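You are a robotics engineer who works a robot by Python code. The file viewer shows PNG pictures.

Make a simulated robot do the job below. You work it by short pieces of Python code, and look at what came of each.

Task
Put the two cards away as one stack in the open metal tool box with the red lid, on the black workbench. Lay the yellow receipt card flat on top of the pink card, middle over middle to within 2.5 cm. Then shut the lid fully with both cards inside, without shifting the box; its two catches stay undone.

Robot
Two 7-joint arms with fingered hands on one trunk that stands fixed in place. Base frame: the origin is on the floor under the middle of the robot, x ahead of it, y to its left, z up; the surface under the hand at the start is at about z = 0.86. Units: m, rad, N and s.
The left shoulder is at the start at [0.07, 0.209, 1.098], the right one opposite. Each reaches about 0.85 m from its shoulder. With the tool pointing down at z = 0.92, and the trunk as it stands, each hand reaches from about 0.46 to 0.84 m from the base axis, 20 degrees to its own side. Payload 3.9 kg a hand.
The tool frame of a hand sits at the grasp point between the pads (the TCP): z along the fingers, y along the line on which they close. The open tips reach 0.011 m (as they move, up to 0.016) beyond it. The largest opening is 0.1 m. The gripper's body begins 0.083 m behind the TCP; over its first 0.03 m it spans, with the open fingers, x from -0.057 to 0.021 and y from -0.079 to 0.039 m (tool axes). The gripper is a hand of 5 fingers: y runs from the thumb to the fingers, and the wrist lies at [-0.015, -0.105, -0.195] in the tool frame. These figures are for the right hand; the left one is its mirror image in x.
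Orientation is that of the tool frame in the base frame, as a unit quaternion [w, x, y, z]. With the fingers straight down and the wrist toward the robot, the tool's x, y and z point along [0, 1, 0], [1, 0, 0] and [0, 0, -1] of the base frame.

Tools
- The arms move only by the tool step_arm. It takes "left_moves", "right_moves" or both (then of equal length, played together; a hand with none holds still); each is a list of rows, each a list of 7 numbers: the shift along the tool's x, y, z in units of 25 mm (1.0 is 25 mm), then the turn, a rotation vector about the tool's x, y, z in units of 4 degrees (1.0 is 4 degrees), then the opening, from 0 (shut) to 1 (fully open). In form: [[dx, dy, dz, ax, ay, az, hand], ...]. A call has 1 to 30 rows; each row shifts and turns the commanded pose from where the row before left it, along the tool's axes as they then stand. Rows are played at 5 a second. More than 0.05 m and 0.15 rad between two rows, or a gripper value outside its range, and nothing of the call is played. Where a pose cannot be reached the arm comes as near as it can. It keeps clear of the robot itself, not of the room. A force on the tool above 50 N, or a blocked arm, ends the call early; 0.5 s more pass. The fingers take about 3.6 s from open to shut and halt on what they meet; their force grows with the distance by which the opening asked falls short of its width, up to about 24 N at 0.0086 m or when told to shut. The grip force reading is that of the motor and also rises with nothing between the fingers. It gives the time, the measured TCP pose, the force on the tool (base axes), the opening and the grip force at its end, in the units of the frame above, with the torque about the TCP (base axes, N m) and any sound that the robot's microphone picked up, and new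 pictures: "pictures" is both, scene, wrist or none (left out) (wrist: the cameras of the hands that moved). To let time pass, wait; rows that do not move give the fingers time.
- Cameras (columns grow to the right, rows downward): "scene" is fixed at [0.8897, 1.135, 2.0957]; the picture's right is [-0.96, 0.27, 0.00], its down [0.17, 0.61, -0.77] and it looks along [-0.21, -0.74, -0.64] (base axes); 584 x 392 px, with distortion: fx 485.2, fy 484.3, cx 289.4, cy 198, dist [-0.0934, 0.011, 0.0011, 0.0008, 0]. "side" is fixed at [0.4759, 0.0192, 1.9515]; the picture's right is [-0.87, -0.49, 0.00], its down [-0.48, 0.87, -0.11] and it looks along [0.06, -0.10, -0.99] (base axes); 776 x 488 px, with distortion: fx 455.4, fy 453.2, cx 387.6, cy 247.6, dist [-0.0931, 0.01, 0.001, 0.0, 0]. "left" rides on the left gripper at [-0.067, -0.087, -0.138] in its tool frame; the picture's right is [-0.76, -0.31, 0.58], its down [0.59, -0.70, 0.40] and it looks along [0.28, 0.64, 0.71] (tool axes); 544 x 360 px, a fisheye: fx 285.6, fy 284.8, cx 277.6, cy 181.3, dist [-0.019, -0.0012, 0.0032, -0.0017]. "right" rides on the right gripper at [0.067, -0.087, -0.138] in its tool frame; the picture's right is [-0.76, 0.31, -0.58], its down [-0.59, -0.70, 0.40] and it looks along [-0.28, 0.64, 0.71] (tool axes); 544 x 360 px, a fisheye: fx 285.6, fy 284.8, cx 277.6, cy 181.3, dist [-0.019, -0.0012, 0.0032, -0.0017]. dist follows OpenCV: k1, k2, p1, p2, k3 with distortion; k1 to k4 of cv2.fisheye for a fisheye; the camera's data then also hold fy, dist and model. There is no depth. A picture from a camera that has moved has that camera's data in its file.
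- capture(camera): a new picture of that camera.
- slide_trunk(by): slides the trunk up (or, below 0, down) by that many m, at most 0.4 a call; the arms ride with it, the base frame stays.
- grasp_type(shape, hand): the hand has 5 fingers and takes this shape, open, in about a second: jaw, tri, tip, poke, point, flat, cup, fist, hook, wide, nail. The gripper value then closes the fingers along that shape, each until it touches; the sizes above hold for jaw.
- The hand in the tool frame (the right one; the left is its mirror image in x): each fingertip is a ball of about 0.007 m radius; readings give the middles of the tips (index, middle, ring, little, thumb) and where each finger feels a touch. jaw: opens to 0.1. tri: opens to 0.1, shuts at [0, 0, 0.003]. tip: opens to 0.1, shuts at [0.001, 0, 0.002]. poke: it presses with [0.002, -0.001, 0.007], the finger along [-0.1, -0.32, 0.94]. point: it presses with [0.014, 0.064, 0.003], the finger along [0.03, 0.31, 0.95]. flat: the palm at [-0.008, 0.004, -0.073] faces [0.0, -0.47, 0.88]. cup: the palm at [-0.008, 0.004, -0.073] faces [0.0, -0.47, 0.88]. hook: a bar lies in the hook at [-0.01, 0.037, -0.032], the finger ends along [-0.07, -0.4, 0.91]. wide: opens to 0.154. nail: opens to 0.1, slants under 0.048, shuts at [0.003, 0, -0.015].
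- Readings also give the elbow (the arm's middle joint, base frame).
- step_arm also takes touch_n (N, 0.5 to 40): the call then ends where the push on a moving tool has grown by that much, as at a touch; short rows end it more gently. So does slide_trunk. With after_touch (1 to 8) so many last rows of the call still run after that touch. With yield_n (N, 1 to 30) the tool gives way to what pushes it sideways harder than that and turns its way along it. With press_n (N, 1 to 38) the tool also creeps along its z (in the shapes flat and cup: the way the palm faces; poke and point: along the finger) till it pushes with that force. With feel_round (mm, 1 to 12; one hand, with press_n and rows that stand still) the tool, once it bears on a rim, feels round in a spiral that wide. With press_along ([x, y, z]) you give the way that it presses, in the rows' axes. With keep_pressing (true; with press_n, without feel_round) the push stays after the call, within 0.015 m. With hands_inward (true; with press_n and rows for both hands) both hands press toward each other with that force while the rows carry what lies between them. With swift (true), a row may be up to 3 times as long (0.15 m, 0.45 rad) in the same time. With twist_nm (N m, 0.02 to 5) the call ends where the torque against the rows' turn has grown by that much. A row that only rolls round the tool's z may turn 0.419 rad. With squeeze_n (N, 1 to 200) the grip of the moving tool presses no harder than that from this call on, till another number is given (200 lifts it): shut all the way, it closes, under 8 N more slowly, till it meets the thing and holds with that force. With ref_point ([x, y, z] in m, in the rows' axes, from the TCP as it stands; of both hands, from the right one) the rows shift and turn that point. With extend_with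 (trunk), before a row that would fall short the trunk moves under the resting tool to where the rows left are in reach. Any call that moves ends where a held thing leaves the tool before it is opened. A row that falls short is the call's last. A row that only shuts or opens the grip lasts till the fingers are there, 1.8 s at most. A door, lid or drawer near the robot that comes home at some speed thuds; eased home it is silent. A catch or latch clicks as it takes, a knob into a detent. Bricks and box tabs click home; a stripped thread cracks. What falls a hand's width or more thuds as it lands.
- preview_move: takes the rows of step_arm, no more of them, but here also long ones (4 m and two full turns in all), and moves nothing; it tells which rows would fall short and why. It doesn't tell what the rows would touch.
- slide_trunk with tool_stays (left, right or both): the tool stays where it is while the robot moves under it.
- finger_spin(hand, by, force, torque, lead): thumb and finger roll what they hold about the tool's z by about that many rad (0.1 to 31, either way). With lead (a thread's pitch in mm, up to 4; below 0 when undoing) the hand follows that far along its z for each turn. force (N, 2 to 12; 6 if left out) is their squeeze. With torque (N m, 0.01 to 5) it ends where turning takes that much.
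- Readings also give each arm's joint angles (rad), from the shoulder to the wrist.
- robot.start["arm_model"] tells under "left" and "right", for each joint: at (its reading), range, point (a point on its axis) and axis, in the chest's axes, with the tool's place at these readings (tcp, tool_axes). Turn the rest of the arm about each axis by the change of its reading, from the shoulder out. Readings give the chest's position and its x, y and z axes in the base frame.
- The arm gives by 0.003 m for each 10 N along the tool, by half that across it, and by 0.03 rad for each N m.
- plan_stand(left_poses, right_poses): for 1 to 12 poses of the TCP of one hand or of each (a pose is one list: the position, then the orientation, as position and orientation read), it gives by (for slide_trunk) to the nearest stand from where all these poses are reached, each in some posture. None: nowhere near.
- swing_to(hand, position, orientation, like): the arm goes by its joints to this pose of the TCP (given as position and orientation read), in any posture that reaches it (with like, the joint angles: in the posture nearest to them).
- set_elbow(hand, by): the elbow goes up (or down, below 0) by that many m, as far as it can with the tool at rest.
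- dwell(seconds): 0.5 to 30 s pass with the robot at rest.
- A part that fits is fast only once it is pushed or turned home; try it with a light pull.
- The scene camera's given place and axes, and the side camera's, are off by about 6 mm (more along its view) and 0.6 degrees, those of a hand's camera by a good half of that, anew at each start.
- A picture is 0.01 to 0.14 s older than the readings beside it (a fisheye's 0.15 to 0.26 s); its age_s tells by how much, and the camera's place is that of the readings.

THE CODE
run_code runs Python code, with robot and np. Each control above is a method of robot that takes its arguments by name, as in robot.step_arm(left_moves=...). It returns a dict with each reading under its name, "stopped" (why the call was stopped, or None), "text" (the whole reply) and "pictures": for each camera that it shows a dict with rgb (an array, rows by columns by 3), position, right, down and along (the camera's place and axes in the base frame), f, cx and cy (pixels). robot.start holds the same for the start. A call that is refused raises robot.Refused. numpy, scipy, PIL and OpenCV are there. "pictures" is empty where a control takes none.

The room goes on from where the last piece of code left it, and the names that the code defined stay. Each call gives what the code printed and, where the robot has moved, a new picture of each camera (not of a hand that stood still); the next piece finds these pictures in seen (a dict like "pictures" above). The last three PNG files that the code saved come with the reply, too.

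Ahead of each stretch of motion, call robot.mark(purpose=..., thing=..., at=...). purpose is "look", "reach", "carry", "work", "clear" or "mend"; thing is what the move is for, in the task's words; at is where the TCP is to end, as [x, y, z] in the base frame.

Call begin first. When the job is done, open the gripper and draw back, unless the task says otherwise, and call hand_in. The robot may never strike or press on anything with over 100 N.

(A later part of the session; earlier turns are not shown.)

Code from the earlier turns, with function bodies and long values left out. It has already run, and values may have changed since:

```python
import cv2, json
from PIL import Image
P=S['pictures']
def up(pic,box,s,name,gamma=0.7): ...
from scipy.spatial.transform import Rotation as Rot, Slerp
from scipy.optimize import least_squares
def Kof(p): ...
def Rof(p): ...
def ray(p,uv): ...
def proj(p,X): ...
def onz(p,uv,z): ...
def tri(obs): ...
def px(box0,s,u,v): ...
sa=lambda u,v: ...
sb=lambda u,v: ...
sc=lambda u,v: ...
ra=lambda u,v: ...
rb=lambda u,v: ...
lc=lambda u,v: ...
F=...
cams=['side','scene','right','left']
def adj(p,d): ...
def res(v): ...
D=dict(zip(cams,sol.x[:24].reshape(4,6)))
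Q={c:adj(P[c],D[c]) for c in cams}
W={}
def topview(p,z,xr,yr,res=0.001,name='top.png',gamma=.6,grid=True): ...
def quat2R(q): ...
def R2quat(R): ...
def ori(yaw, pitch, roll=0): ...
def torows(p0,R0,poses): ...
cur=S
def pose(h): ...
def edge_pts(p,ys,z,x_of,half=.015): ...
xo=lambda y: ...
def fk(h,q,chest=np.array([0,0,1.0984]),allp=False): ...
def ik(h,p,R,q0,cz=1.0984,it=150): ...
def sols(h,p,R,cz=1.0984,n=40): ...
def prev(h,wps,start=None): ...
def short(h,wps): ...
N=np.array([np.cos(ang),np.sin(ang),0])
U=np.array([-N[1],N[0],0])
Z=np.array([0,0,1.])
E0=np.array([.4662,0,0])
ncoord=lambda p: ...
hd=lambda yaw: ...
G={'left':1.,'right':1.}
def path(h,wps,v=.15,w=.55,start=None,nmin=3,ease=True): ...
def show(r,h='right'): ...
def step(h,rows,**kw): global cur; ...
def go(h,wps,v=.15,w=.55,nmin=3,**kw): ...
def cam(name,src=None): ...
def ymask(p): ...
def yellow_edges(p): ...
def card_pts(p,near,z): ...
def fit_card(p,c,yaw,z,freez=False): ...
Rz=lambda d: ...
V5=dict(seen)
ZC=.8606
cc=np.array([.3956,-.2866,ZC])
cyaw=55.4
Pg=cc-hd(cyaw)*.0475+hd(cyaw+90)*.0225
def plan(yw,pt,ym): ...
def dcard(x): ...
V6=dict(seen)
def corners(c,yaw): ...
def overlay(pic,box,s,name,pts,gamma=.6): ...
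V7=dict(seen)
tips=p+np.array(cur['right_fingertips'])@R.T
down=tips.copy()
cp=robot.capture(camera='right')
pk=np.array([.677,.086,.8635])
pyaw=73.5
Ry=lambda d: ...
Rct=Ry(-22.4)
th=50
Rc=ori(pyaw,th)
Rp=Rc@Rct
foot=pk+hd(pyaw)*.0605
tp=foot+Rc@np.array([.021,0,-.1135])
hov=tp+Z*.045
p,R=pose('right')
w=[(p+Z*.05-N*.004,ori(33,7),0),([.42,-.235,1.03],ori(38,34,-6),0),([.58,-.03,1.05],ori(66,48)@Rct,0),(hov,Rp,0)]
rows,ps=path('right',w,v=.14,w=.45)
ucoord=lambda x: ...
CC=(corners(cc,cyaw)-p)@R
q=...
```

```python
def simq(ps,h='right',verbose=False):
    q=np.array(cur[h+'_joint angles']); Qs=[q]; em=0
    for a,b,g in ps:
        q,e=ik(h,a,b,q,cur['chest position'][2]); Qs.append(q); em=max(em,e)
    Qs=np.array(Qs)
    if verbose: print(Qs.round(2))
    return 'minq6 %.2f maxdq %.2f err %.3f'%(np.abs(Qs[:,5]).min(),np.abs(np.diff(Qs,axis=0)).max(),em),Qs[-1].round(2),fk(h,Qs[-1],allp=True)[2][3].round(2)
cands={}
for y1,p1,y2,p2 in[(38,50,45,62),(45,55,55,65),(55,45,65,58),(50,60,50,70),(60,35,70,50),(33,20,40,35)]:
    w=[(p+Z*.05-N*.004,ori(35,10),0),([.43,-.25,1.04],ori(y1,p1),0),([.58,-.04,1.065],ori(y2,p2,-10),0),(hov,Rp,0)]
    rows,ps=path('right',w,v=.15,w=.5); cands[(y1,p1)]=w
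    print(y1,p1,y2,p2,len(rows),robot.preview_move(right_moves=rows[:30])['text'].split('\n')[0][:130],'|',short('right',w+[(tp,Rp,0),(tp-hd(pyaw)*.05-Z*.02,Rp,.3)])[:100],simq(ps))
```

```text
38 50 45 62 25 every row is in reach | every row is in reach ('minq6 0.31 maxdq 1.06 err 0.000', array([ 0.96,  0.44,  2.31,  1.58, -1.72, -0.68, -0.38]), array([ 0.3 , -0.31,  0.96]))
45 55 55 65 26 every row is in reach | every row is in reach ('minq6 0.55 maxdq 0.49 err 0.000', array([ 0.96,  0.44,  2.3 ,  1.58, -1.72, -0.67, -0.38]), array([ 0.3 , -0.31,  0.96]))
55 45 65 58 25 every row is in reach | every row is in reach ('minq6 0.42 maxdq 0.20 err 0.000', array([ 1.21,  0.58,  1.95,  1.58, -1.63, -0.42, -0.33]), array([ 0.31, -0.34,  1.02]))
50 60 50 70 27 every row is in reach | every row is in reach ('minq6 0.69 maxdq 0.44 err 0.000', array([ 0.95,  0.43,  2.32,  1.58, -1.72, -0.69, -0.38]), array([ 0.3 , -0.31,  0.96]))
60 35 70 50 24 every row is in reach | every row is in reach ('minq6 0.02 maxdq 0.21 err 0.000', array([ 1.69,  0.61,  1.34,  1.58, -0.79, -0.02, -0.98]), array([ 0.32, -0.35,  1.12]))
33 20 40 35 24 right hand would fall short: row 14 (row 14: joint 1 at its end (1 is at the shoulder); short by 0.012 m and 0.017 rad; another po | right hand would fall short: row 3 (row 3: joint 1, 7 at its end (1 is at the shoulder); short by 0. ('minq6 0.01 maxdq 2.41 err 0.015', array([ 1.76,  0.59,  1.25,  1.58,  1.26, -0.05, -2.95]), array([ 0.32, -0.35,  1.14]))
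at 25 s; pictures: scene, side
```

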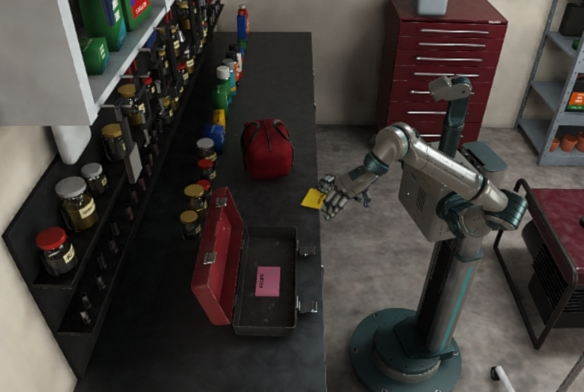

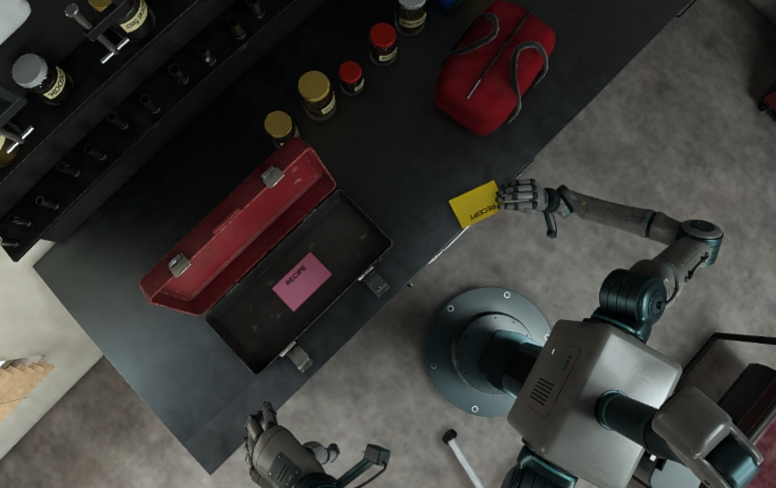

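```python
w=[(p+Z*.05-N*.004,ori(35,9),0),([.43,-.25,1.04],ori(54,47),0),([.58,-.04,1.06],ori(63,59,-10),0),(hov,Rp,0)]
rows,ps=path('right',w,v=.14,w=.45)
lows=[];cams_=[]
for a,b,g in ps:
    C=a+CC@b.T; lows.append(C[:,2].min()); x=a+b@[.067,-.087,-.138]; y=a+b@[-.015,-.105,-.195]; cams_.append([ncoord(x),x[2],ncoord(y),y[2]])
print(np.round(lows,3)); print(np.round(cams_[:9],3))
t=robot.preview_move(right_moves=rows)['text'].split('\n')[0]; print(len(rows),t,simq(ps))
if t.startswith('every'):
    robot.mark(purpose='carry',thing='yellow receipt card',at=[float(a) for a in tp])
    r=step('right',rows)
```

```text
[0.868 0.883 0.899 0.911 0.92  0.929 0.936 0.941 0.946 0.949 0.951 0.952 0.952 0.953 0.953 0.954 0.954 0.955 0.955 0.955 0.954 0.95  0.942 0.932 0.922 0.916
 0.911]
[[-0.167  0.793 -0.142  0.779]
 [-0.17   0.819 -0.144  0.807]
 [-0.172  0.853 -0.144  0.844]
 [-0.17   0.885 -0.139  0.882]
 [-0.164  0.919 -0.13   0.922]
 [-0.154  0.954 -0.115  0.962]
 [-0.141  0.988 -0.098  1.001]
 [-0.126  1.019 -0.078  1.038]
 [-0.11   1.046 -0.057  1.069]]
27 every row is in reach ('minq6 0.51 maxdq 0.22 err 0.000', array([ 1.12,  0.54,  2.08,  1.58, -1.66, -0.51, -0.34]), array([ 0.31, -0.33,  1.  ]))
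time_s: 31.3
right_position: [0.656, 0.0792, 0.9946]
right_orientation: [0.227, 0.199, 0.903, 0.305]
right_force: [-0.2, 0.0, -0.2]
right_moment: [-0.03, -0.02, 0.0]
right_gripper_width: 0.0001
right_finger_force: 10.1
right_shape: jaw
right_fingertips: [[0.0058, 0.0071, 0.0019], [-0.01, 0.0061, 0.005], [-0.0267, 0.0035, 0.0001], [-0.0435, 0.0059, -0.0124], [0.0007, -0.0063, 0.002]]
right_touch: [[0.0057, 0.0017, 0.0015], [-0.0097, 0.0001, 0.0036], [-0.0261, -0.0019, 0.0003], -, [0.0003, -0.0007, 0.0021]]
right_joint angles: [1.36, 0.604, 1.766, 1.567, -1.564, -0.297, -0.333]
right_elbow: [0.3178, -0.3489, 1.0516]
right joints allow a turn about the tool's z of: [0.0, 0.0]
trunk travel left (down, up): [-0.74, 0.1]
chest position: [-0.0002, 0.0004, 1.0963]
stopped None
at 31 s; pictures: scene, right, side
```

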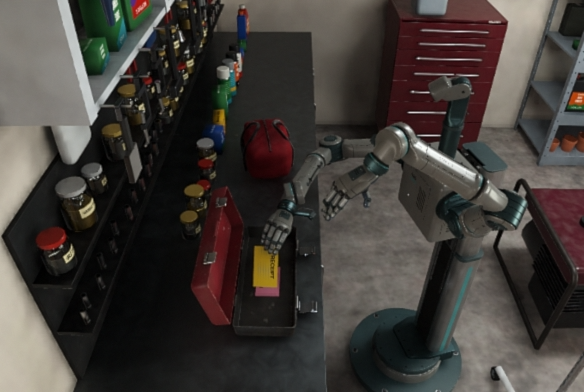

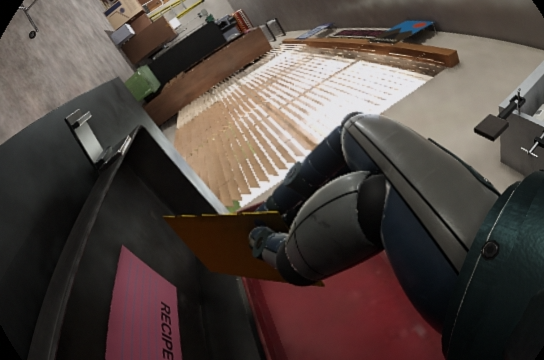

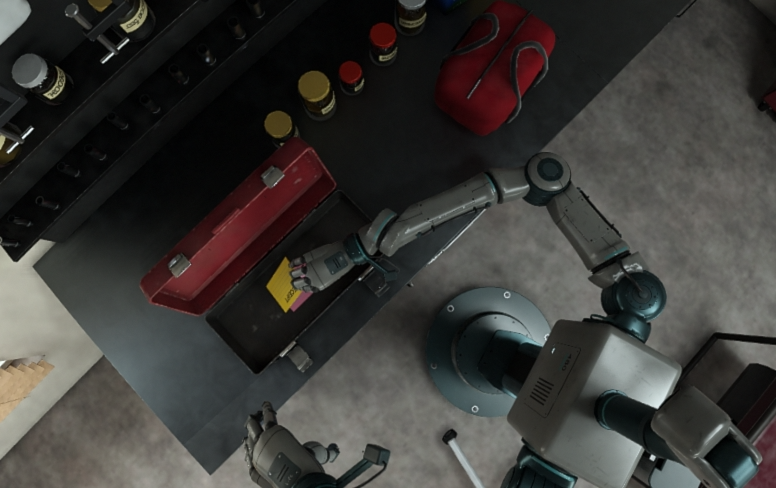

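```python
V9=dict(seen); V9['left']=robot.capture(camera='left')['pictures']['left']
def crop(pic,box,s,gamma=.6):
    x0,y0,x1,y1=box; c=cv2.resize(pic['rgb'][y0:y1,x0:x1],None,fx=s,fy=s,interpolation=cv2.INTER_CUBIC); return (255*(c/255.)**gamma).astype(np.uint8)
up(V9['right'],(100,190,340,360),5,'a.png',.5)
Image.fromarray(np.hstack([crop(V9['side'],(255,245,325,325),10),crop(V9['scene'],(235,225,305,305),10)])).save('b.png')
up(V9['left'],(380,90,500,210),8,'c.png',.6)
```

```text
at 31 s; pictures: a.png, b.png, c.png
```

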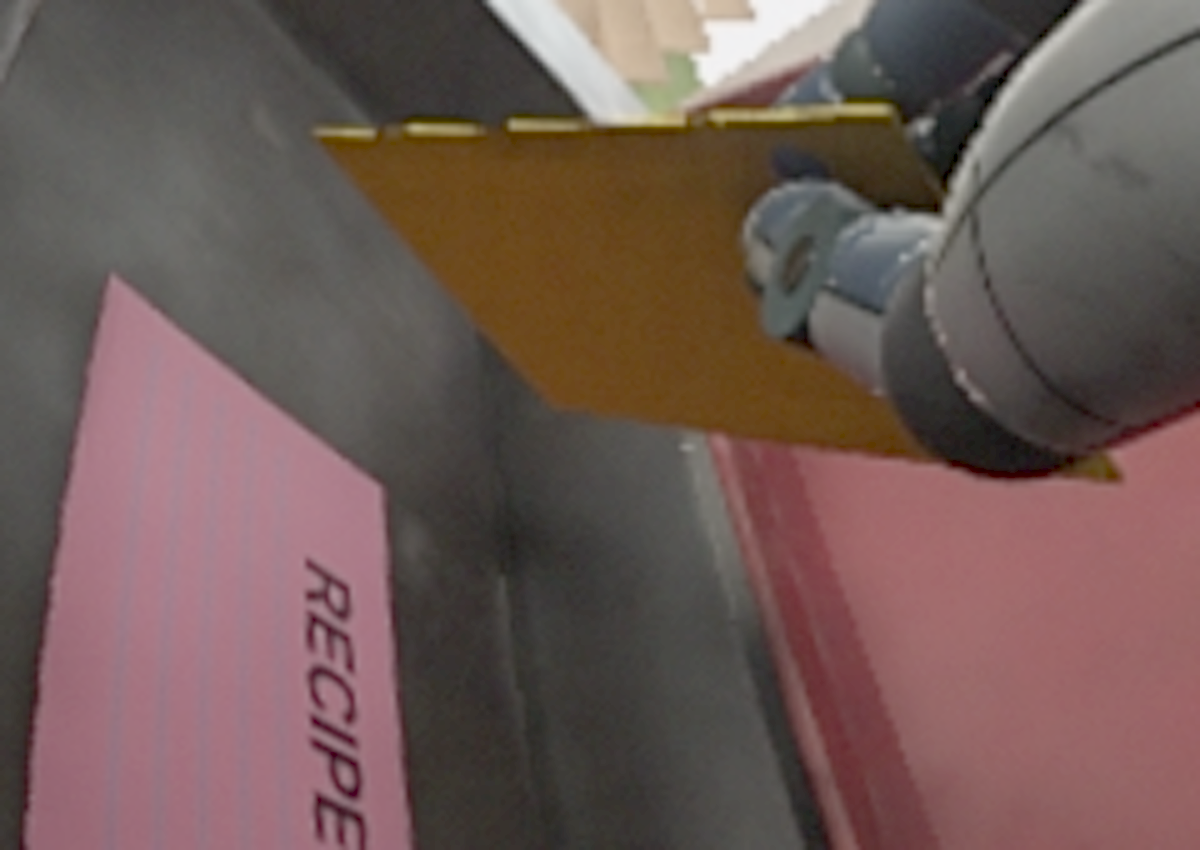

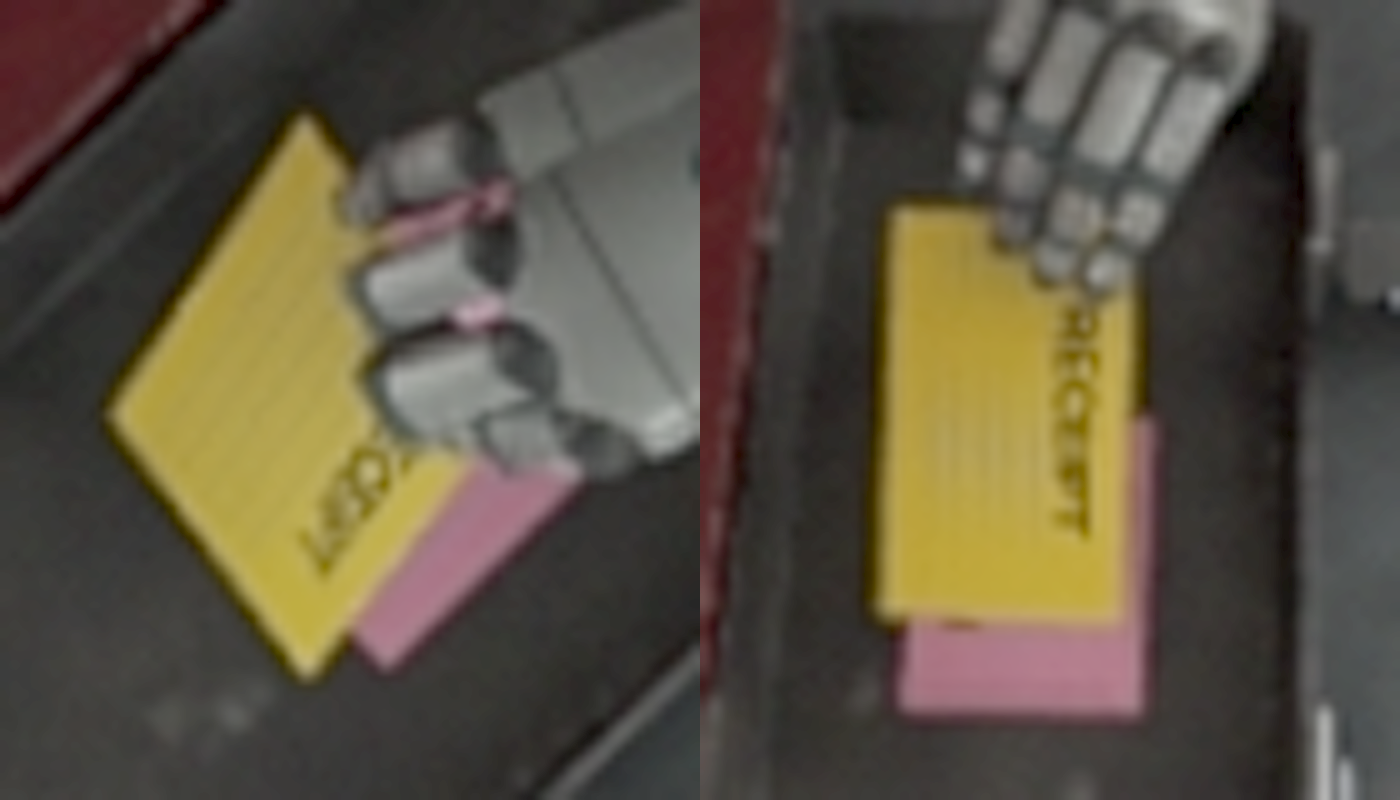

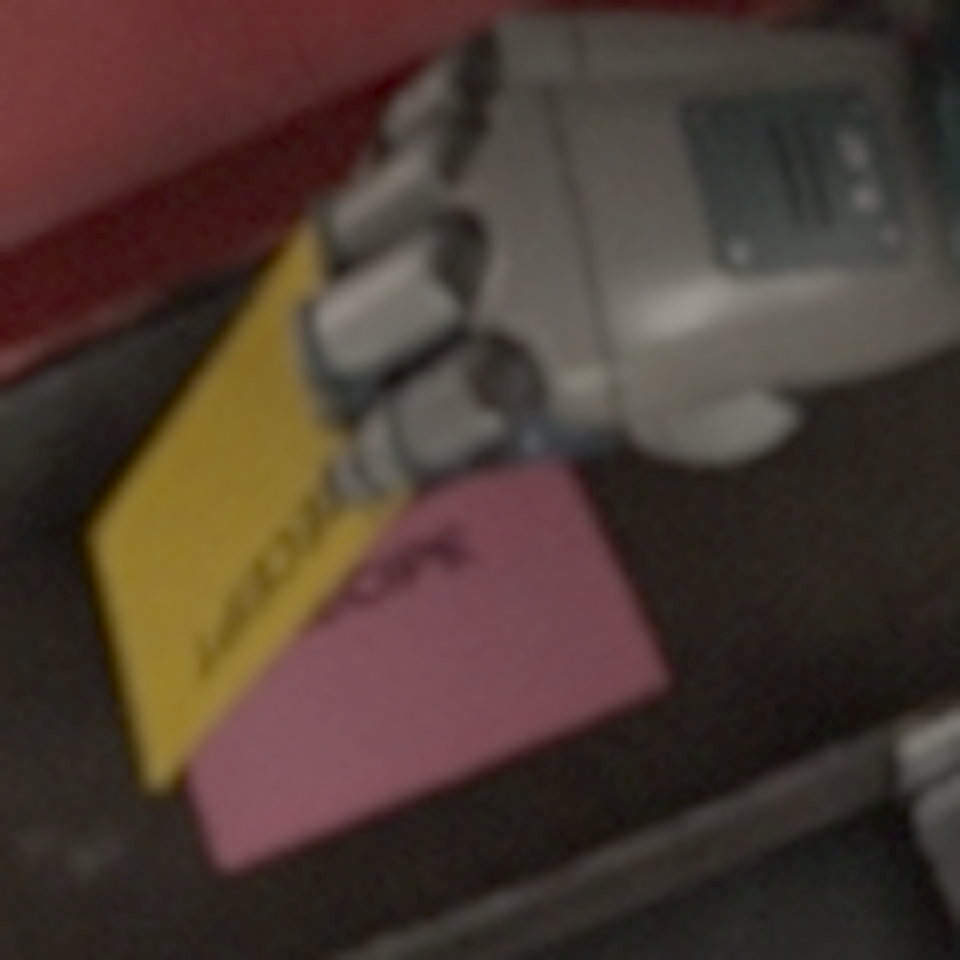

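```python
C9={k:cam(k,V9) for k in cams}
r9=lambda u,v:(C9['right'],px((100,190),5,u,v)); s9=lambda u,v:(C9['side'],px((255,245),10,u,v)); c9=lambda u,v:(C9['scene'],px((235,225),10,u-700,v)); l9=lambda u,v:(C9['left'],px((380,90),8,u,v))
# card axes: x = left (near side), y = normal, z = toward the free end
obs={(1,1):[r9(311,133),s9(308,688),c9(1124,624),l9(151,802)],(-1,1):[r9(552,408),s9(104,413),c9(874,618),l9(86,535)],(-1,-1):[r9(1127,482),s9(303,106),c9(890,205)],(1,-1):[r9(890,107)]}
for k,o in obs.items():
    if len(o)>1: print(k,tri(o),tri(o[1:]))
pn=tri([r9(111,269),s9(387,676),c9(1146,717),l9(224,878)]); pf=tri([r9(385,487),c9(898,714),(Q['side'],sa(607,714)[1]),(Q['left'],lc(546,670)[1])]); print('pink',pn,pf)
print('pink by hand cam',onz(C9['right'],[r9(111,269)[1],r9(385,487)[1]],.864))
p,R=pose('right')
def fr(v):
    Rk=Rc@Rot.from_rotvec(v[3:]).as_matrix(); out=[]
    for (a,b),o in obs.items():
        X=v[:3]+Rk@[a*.0381,0,b*.0635]
        for c,uv in o: out+=list(proj(c,X)-uv)
    return out
s_=least_squares(fr,np.r_[.68,.11,.96,0,0,0]); print(np.round(s_.fun,1))
ck=s_.x[:3]; Rk=Rc@Rot.from_rotvec(s_.x[3:]).as_matrix(); print(np.degrees(s_.x[3:]))
Rct=Rk.T@R; pct=Rk.T@(p-ck); print('tcp in card',pct,'thumb',Rk.T@(p+R@[.0007,-.0063,.002]-ck)); print(Rct)
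print([ck+Rk@[a*.0381,0,.0635] for a in(1,-1)])
```

```text
(1, 1) (array([0.6645, 0.1653, 0.912 ]), [array([ 0.1, -2.2]), array([ 0.6, -0.7]), array([0.3, 0.8]), array([ 0.1, -1.1])]) (array([0.6638, 0.1662, 0.9147]), [array([ 0.4, -0.1]), array([0.5, 0.4]), array([-0.4, -1.1])])
(-1, 1) (array([0.7391, 0.1366, 0.9054]), [array([ 0.9, -0.7]), array([ 0.3, -0. ]), array([0.2, 0.7]), array([ 0.5, -0.7])]) (array([0.7387, 0.137 , 0.9073]), [array([0.1, 0.2]), array([0.3, 0.4]), array([ 0.1, -0.9])])
(-1, -1) (array([0.7114, 0.0501, 1.0003]), [array([2.2, 0.6]), array([0.2, 0.2]), array([0.1, 0.4])]) (array([0.7115, 0.0498, 1.0019]), [array([0., 0.]), array([-0., -0.])])
pink (array([0.6581, 0.1611, 0.8621]), [array([-0.8, -1.1]), array([ 0.5, -0.4]), array([-0.1,  0.1]), array([-0.4, -0.5])]) (array([0.7346, 0.1387, 0.862 ]), [array([ 0.3, -0.2]), array([-0.,  0.]), array([-0.2, -0.1]), array([0.3, 0.3])])
pink by hand cam [[0.6572 0.1581 0.864 ]
 [0.7309 0.1361 0.864 ]]
[ 1.3 -0.1  0.5 -1.6 -0.3  0.5  0.4 -2.1  0.2 -0.9  1.4  0.1  1.   0.1  1.5 -0.3 -1.3 -0.7 -0.   1.3  0.4  1.2  0.1  0.4]
[-3.1651 -0.1557  6.8882]
tcp in card [ 0.0224 -0.0027 -0.0539] thumb [ 0.0215 -0.009  -0.0522]
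[[ 0.9188  0.1167 -0.377 ]
 [-0.1294  0.9915 -0.0086]
 [ 0.3728  0.0567  0.9262]]
[array([0.6658, 0.1636, 0.9119]), array([0.7363, 0.1354, 0.906 ])]
at 31 s; pictures: none, as the robot has not moved
```

```python
th=48; Rc=ori(pyaw,th); Rp=Rc@Rct
pl=(pn[0]+pf[0])/2; ZP=.863
foot=pl-hd(pyaw)*.004; foot[2]=ZP+.003
tp=foot+Rc@(pct-[0,0,.0635])
f=lambda x:np.round([ncoord(x),ucoord(x),x[2]],3)
print(tp,'cam',f(tp+Rp@[.067,-.087,-.138]),'wrist',f(tp+Rp@[-.015,-.105,-.195]))
rows,ps=path('right',[(tp+Z*.015,Rp,0),(tp,Rp,0)],v=.035,w=.15)
t=robot.preview_move(right_moves=rows)['text'].split('\n')[0]; print(len(rows),t,simq(ps))
if t.startswith('every'):
    robot.mark(purpose='carry',thing='yellow receipt card',at=[float(a) for a in tp])
    r=step('right',rows)
    V10={k:robot.capture(camera=k)['pictures'][k] for k in cams}
    up(V10['right'],(100,160,340,360),5,'a.png',.5)
    Image.fromarray(np.hstack([crop(V10['side'],(255,235,400,325),6),crop(V10['scene'],(235,215,325,305),6)])).save('b.png')
    up(V10['left'],(380,90,544,230),7,'c.png',.6)
```

```text
[0.6509 0.0751 0.9515] cam [ 0.052 -0.017  0.969] wrist [ 0.108 -0.079  1.027]
9 every row is in reach ('minq6 0.30 maxdq 0.13 err 0.000', array([ 1.17,  0.59,  1.92,  1.53, -1.24, -0.38, -0.86]), array([ 0.31, -0.34,  1.01]))
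time_s: 33.5
right_position: [0.6516, 0.0766, 0.9527]
right_orientation: [0.249, 0.142, 0.909, 0.301]
right_force: [-0.1, -0.7, -0.2]
right_moment: [0.0, -0.01, -0.01]
right_gripper_width: 0.0001
right_finger_force: 9.8
right_shape: jaw
right_fingertips: [[0.0058, 0.0071, 0.0019], [-0.01, 0.0061, 0.005], [-0.0267, 0.0035, 0.0001], [-0.0435, 0.0059, -0.0124], [0.0007, -0.0063, 0.002]]
right_touch: [[0.006, 0.0017, 0.0015], [-0.0096, 0.0011, 0.0032], [-0.0262, -0.0015, -0.0005], -, [0.0, -0.001, 0.0021]]
right_joint angles: [1.176, 0.586, 1.899, 1.529, -1.246, -0.358, -0.866]
right_elbow: [0.3086, -0.3418, 1.0078]
right joints allow a turn about the tool's z of: [0.0, -3.84]
trunk travel left (down, up): [-0.74, 0.1]
chest position: [-0.0002, 0.0004, 1.0963]
stopped None
at 33 s; pictures: scene, right, side, a.png, b.png, c.png
```

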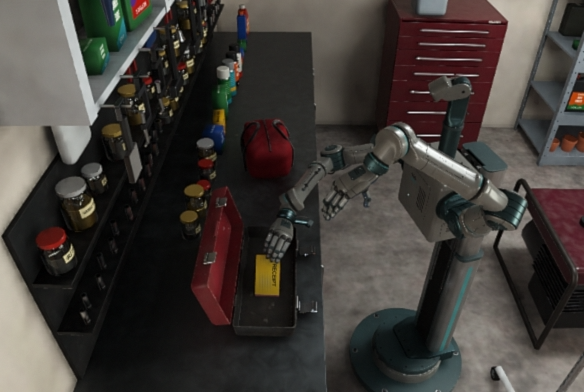

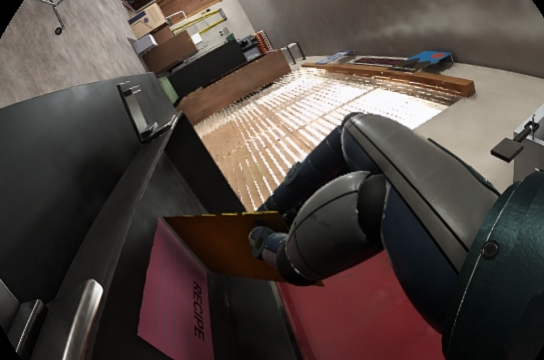

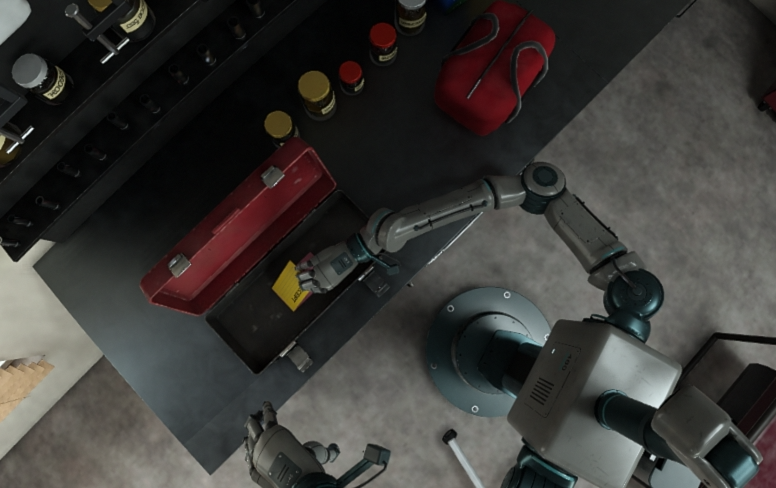

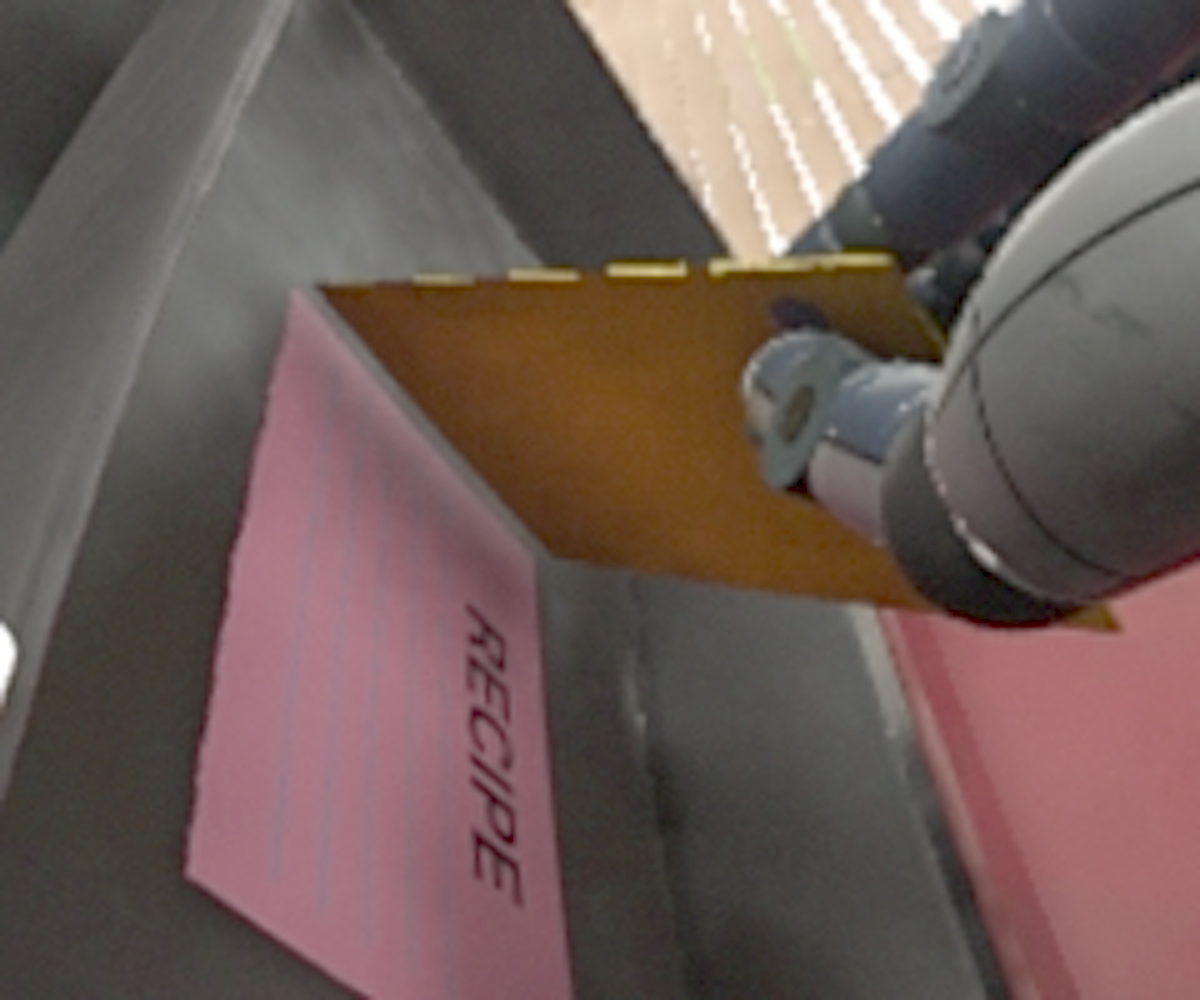

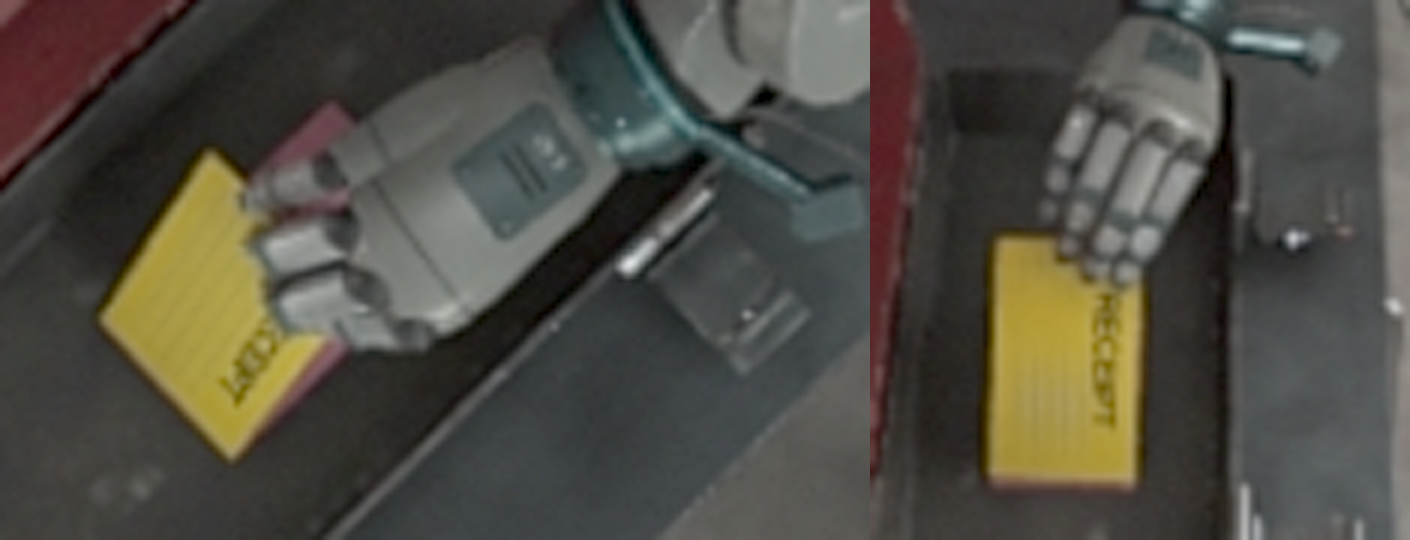

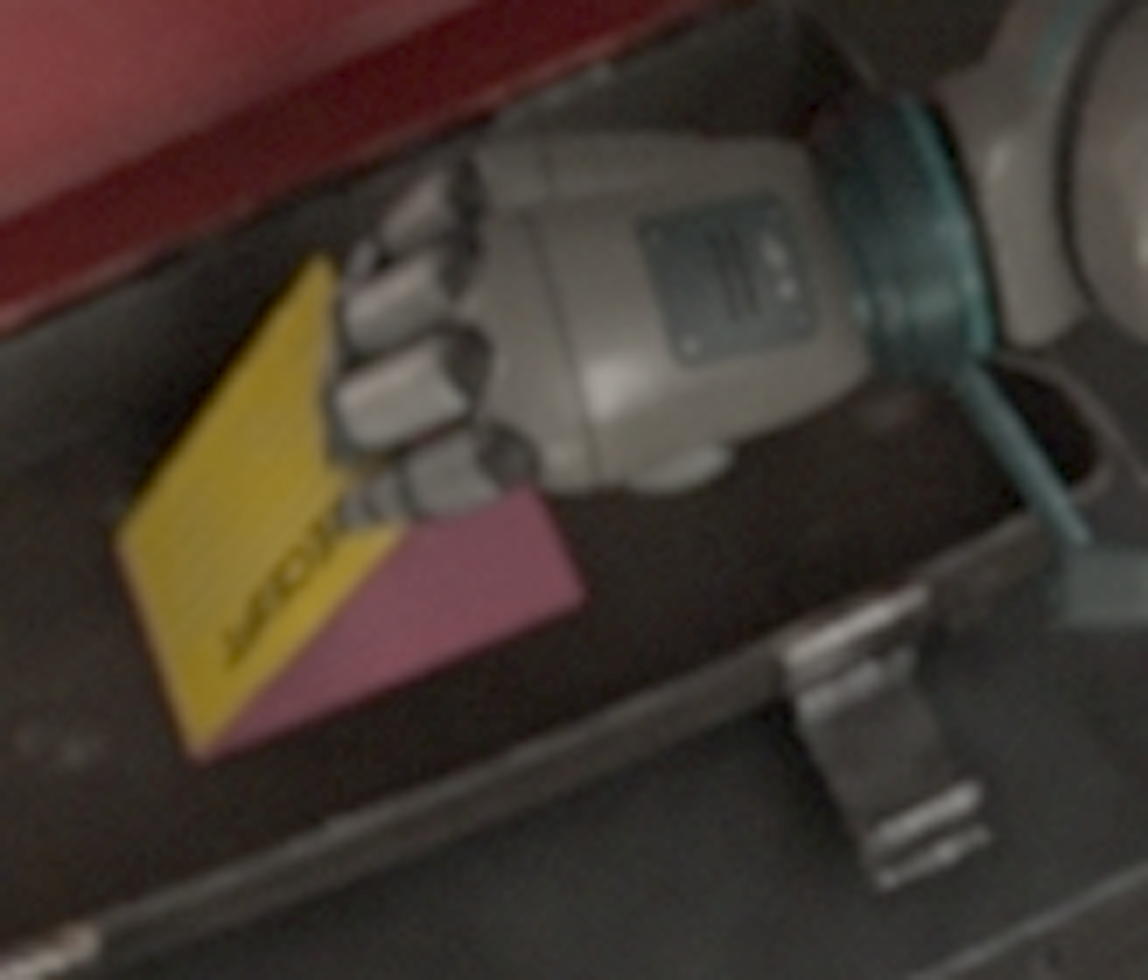

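```python
p,R=pose('right'); a_=Rc[:,2]; hb=hd(pyaw)
p1=p-Z*.0035-hb*.001-N*.0005
p3=p1-a_*.009+N*.003
p4=p3-hb*.02-Z*.011+N*.002
p5=p4-hb*.022-Z*.002
poses=[((p+p1)/2,R,0),(p1,R,0),(p1,R,0)]
r=step('right',torows(p,R,poses))
robot.mark(purpose='clear',thing='yellow receipt card',at=[float(a) for a in p5])
rows0=torows(p1,R,[(p1,R,.05),(p1,R,.10),(p1,R,.14)])
G['right']=.14
rows,_=path('right',[(p3,R,.22),(p4,R,.32),(p5,R,.40)],v=.03,start=(p1,R))
print(len(rows),robot.preview_move(right_moves=rows0+rows)['text'].split('\n')[0])
r=step('right',rows0+rows)
```

```text
time_s: 34.6
right_position: [0.6506, 0.0758, 0.9478]
right_orientation: [0.249, 0.143, 0.909, 0.301]
right_force: [-0.3, -0.4, 0.3]
right_moment: [-0.01, 0.05, 0.05]
right_gripper_width: 0.0
right_finger_force: 9.9
right_shape: jaw
right_fingertips: [[0.0058, 0.0071, 0.0019], [-0.0119, 0.0055, 0.003], [-0.0267, 0.0035, 0.0001], [-0.0435, 0.0059, -0.0124], [0.0003, -0.0064, 0.0021]]
right_touch: [[0.0055, 0.002, 0.002], [-0.0113, -0.0002, 0.0033], [-0.0261, -0.0024, 0.0001], -, [-0.0001, -0.0013, 0.0022]]
right_joint angles: [1.169, 0.59, 1.899, 1.532, -1.243, -0.354, -0.874]
right_elbow: [0.308, -0.3466, 1.0079]
right joints allow a turn about the tool's z of: [0.0, -3.84]
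trunk travel left (down, up): [-0.74, 0.1]
chest position: [-0.0002, 0.0004, 1.0963]
stopped None
12 every row is in reach
time_s: 38.6
right_position: [0.6417, 0.0293, 0.9417]
right_orientation: [0.249, 0.143, 0.909, 0.303]
right_force: [-0.1, 0.0, -0.2]
right_moment: [0.01, -0.02, -0.01]
right_gripper_width: 0.0396
right_finger_force: 0.1
right_shape: jaw
right_fingertips: [[0.0057, 0.0272, 0.0049], [-0.0116, 0.0265, 0.0039], [-0.0281, 0.0267, 0.0011], [-0.0419, 0.0287, -0.0126], [-0.0009, -0.0268, 0.0027]]
right_joint angles: [1.065, 0.705, 2.007, 1.611, -1.131, -0.424, -0.991]
right_elbow: [0.2823, -0.3734, 0.9954]
right joints allow a turn about the tool's z of: [0.175, -3.84]
trunk travel left (down, up): [-0.74, 0.1]
chest position: [-0.0002, 0.0004, 1.096]
stopped None
at 39 s; pictures: scene, right, side
```

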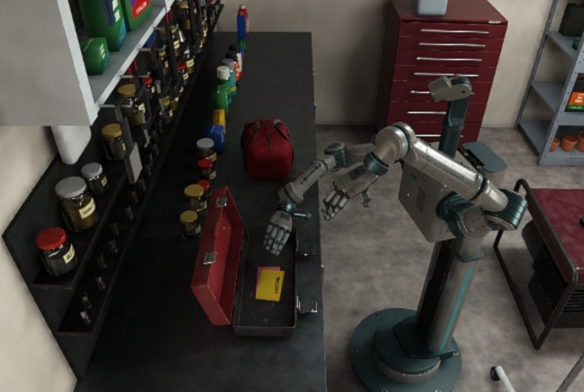

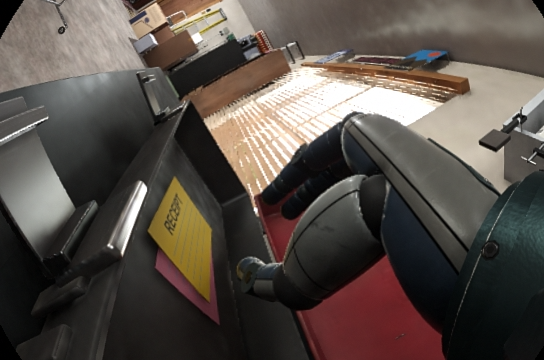

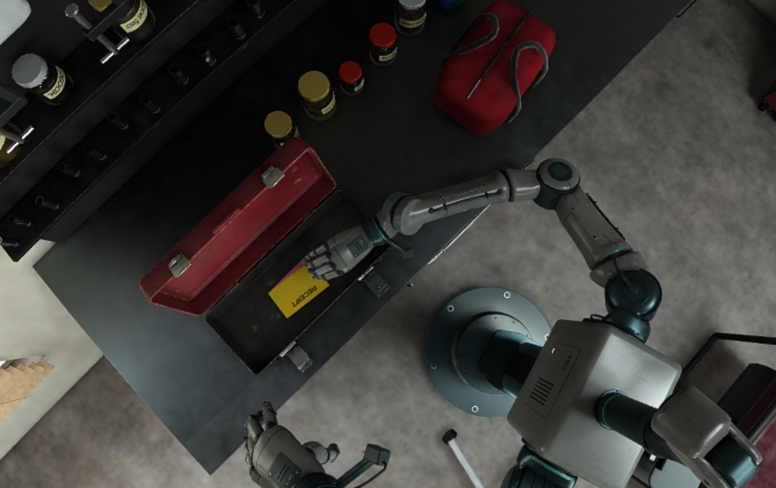

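```python
V11=dict(seen); V11['left']=robot.capture(camera='left')['pictures']['left']
C11={k:cam(k,V11) for k in cams}
ims=[]
for k in cams:
    v,fr_=fit_card(C11[k],pk+U*.015,70,.8635)
    pc=np.mean([onz(Q[k],dict(F[n])[k],.863) for n in('p_farleft','p_farright','p_nearright','p_nearleft')],0)
    d=np.r_[v[:2],0]-pc; print(k,v,round(fr_,2),'pink(start)',pc,'offset n,u',round(d@N,4),round(d@U,4),round(np.hypot(d[0],d[1]),4))
    im=topview(C11[k],.8633,(.59,.77),(-.01,.21),res=.0004,name=None,grid=False)
    for n in('p_farleft','p_farright','p_nearright','p_nearleft'):
        x=onz(Q[k],dict(F[n])[k],.863); cv2.circle(im,(int((.21-x[1])/.0004),int((.77-x[0])/.0004)),3,(0,255,255),-1)
    ims.append(im)
Image.fromarray(np.vstack([np.hstack(ims[:2]),np.hstack(ims[2:])])).save('a.png')
up(V11['right'],(0,50,280,360),4,'b.png',.6)
```

```text
side [ 0.6764  0.1093 67.2432  0.8635] 0.77 pink(start) [0.6777 0.0879 0.863 ] offset n,u -0.0073 0.0202 0.0214
scene [ 0.6754  0.1053 67.1782  0.8635] 0.69 pink(start) [0.6779 0.0871 0.863 ] offset n,u -0.0075 0.0167 0.0183
right [ 0.6799  0.1078 67.0271  0.8635] 0.56 pink(start) [0.6787 0.0882 0.863 ] offset n,u -0.0044 0.0191 0.0196
left [ 0.6754  0.1093 68.0631  0.8635] 0.58 pink(start) [0.6781 0.088  0.863 ] offset n,u -0.0086 0.0197 0.0215
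at 39 s; pictures: a.png, b.png
```

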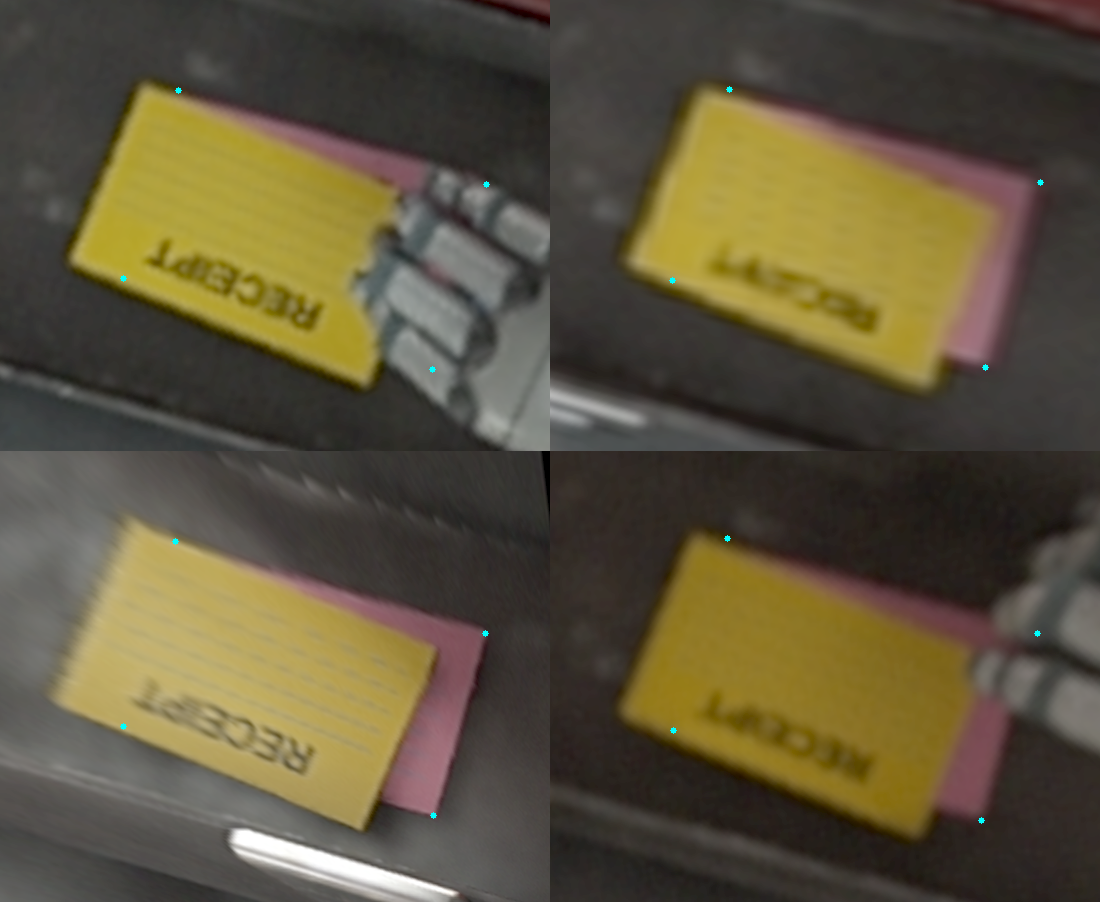

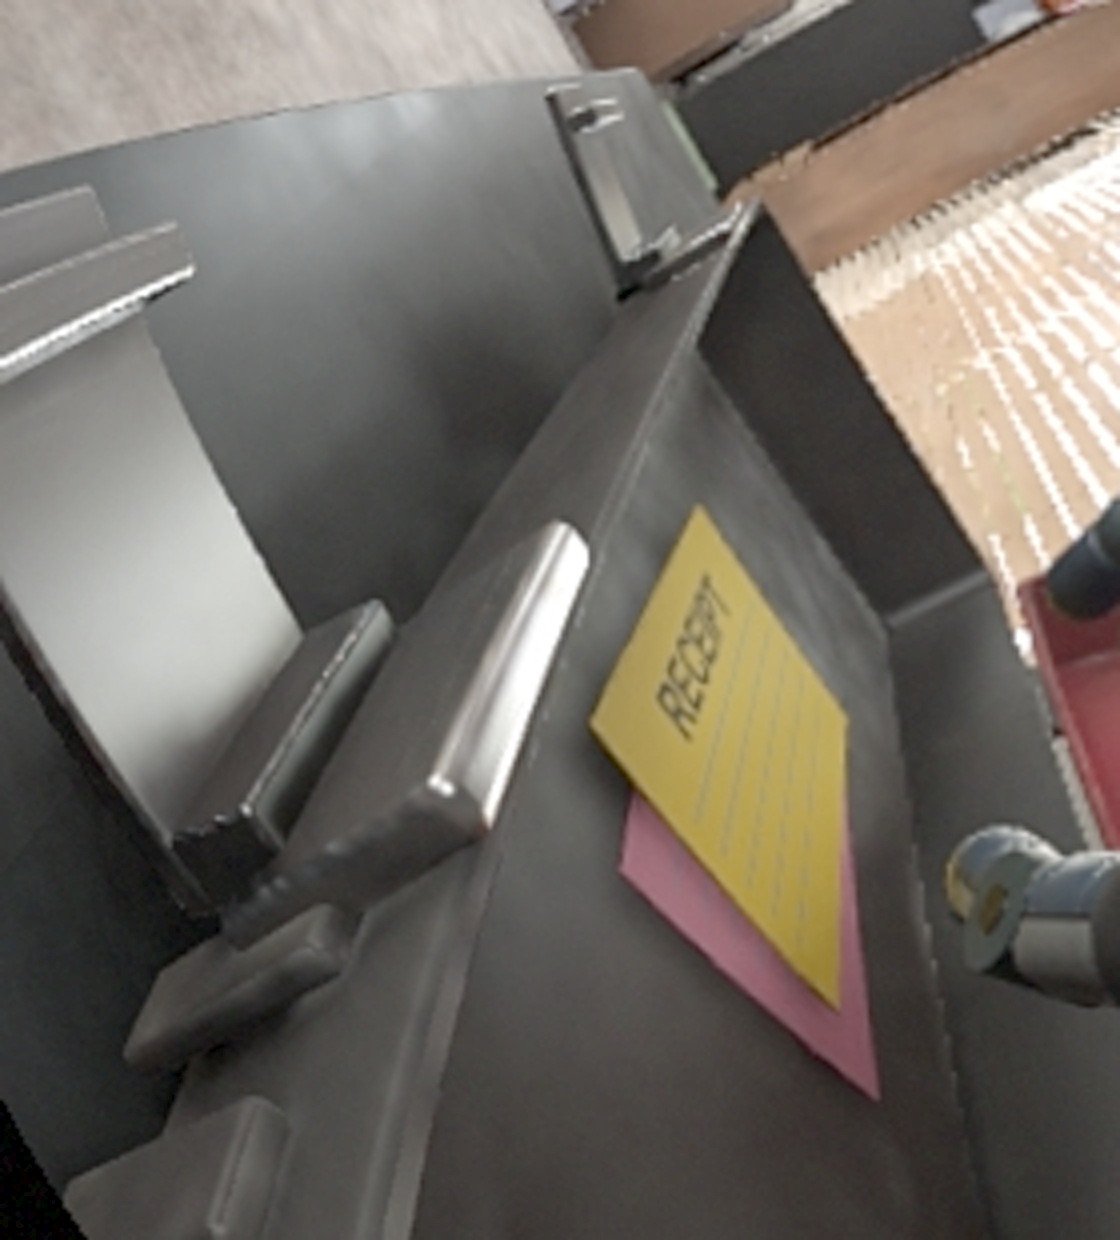

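```python
def avg(k,n=6):
    ps=[robot.capture(camera=k)['pictures'][k] for _ in range(n)]
    q=dict(ps[-1]); q['rgb']=np.mean([a['rgb'] for a in ps],0).round().astype(np.uint8); return adj(q,D[k])
A={k:avg(k) for k in cams}
UV={k:card_pts(A[k],pk+U*.015,.8635) for k in cams}
def f(v):
    out=[]
    for k in ('side','scene','left'):
        X=onz(A[k],UV[k],v[3])[:,:2]-v[:2]; a=X@hd(v[2])[:2]; b=X@hd(v[2]+90)[:2]
        out.append(np.maximum(np.abs(a)-.0635,np.abs(b)-.0381)-v[4])
    return np.concatenate(out)
v=least_squares(f,[.676,.108,67.3,.864,0],loss='cauchy',f_scale=.0005,x_scale=[.01,.01,10,.01,.01]).x; print('yellow',v)
def pink_pts(p):
    f_=p['rgb'].astype(np.float32); s=cv2.resize(f_[...,2]*.5+f_[...,0]*.3+f_[...,1]*.2,None,fx=4,fy=4,interpolation=cv2.INTER_CUBIC)
    m=np.zeros(s.shape,np.uint8); C=pk+(corners(pk,pyaw)-pk)*1.3
    cv2.fillPoly(m,[((proj(p,C)+.5)*4).astype(np.int32)],1)
    lv=(np.percentile(s[m>0],75)+np.percentile(s[m>0],15))/2
    cs,_=cv2.findContours(((s>lv)&(m>0)).astype(np.uint8),cv2.RETR_EXTERNAL,cv2.CHAIN_APPROX_NONE)
    return (max(cs,key=len)[:,0,:]+.5)/4-.5
A_=A; A=Q; UV={k:pink_pts(Q[k]) for k in cams}
v2=least_squares(f,[.678,.088,73.5,.863,0],loss='cauchy',f_scale=.0005,x_scale=[.01,.01,10,.01,.01]).x; print('pink',v2,'offset',np.linalg.norm(v[:2]-v2[:2])); A=A_
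# both cards in the one close hand picture
Y=onz(A['right'],[px((0,50),4,588,724),px((0,50),4,840,1010)],.8645); K=onz(A['right'],[px((0,50),4,618,870),px((0,50),4,880,1103)],.8635)
def ctr(E):
    e=E[1]-E[0]; L=np.linalg.norm(e); e/=L; return E.mean(0)+np.cross(Z,e)*.0635,L
print(ctr(Y),ctr(K),np.linalg.norm((ctr(Y)[0]-ctr(K)[0])[:2]))
up(A['side'],(160,155,300,290),8,'a.png',.6)
up(A['scene'],(185,180,255,335),7,'b.png',.6)
Image.fromarray(np.hstack([crop(P['right'],(95,0,185,80),8),crop(A['left'],(340,10,410,90),8)])).save('c.png')
```

```text
yellow [ 0.6753  0.1082 67.3426  0.8663  0.0007]
pink [ 0.6784  0.0885 73.6156  0.8643  0.0001] offset 0.019965150838811358
(array([0.6765, 0.1079, 0.8645]), np.float64(0.07878634094350777)) (array([0.6775, 0.0868, 0.8635]), np.float64(0.07748375516304304)) 0.02118722336295302
at 39 s; pictures: a.png, b.png, c.png
```

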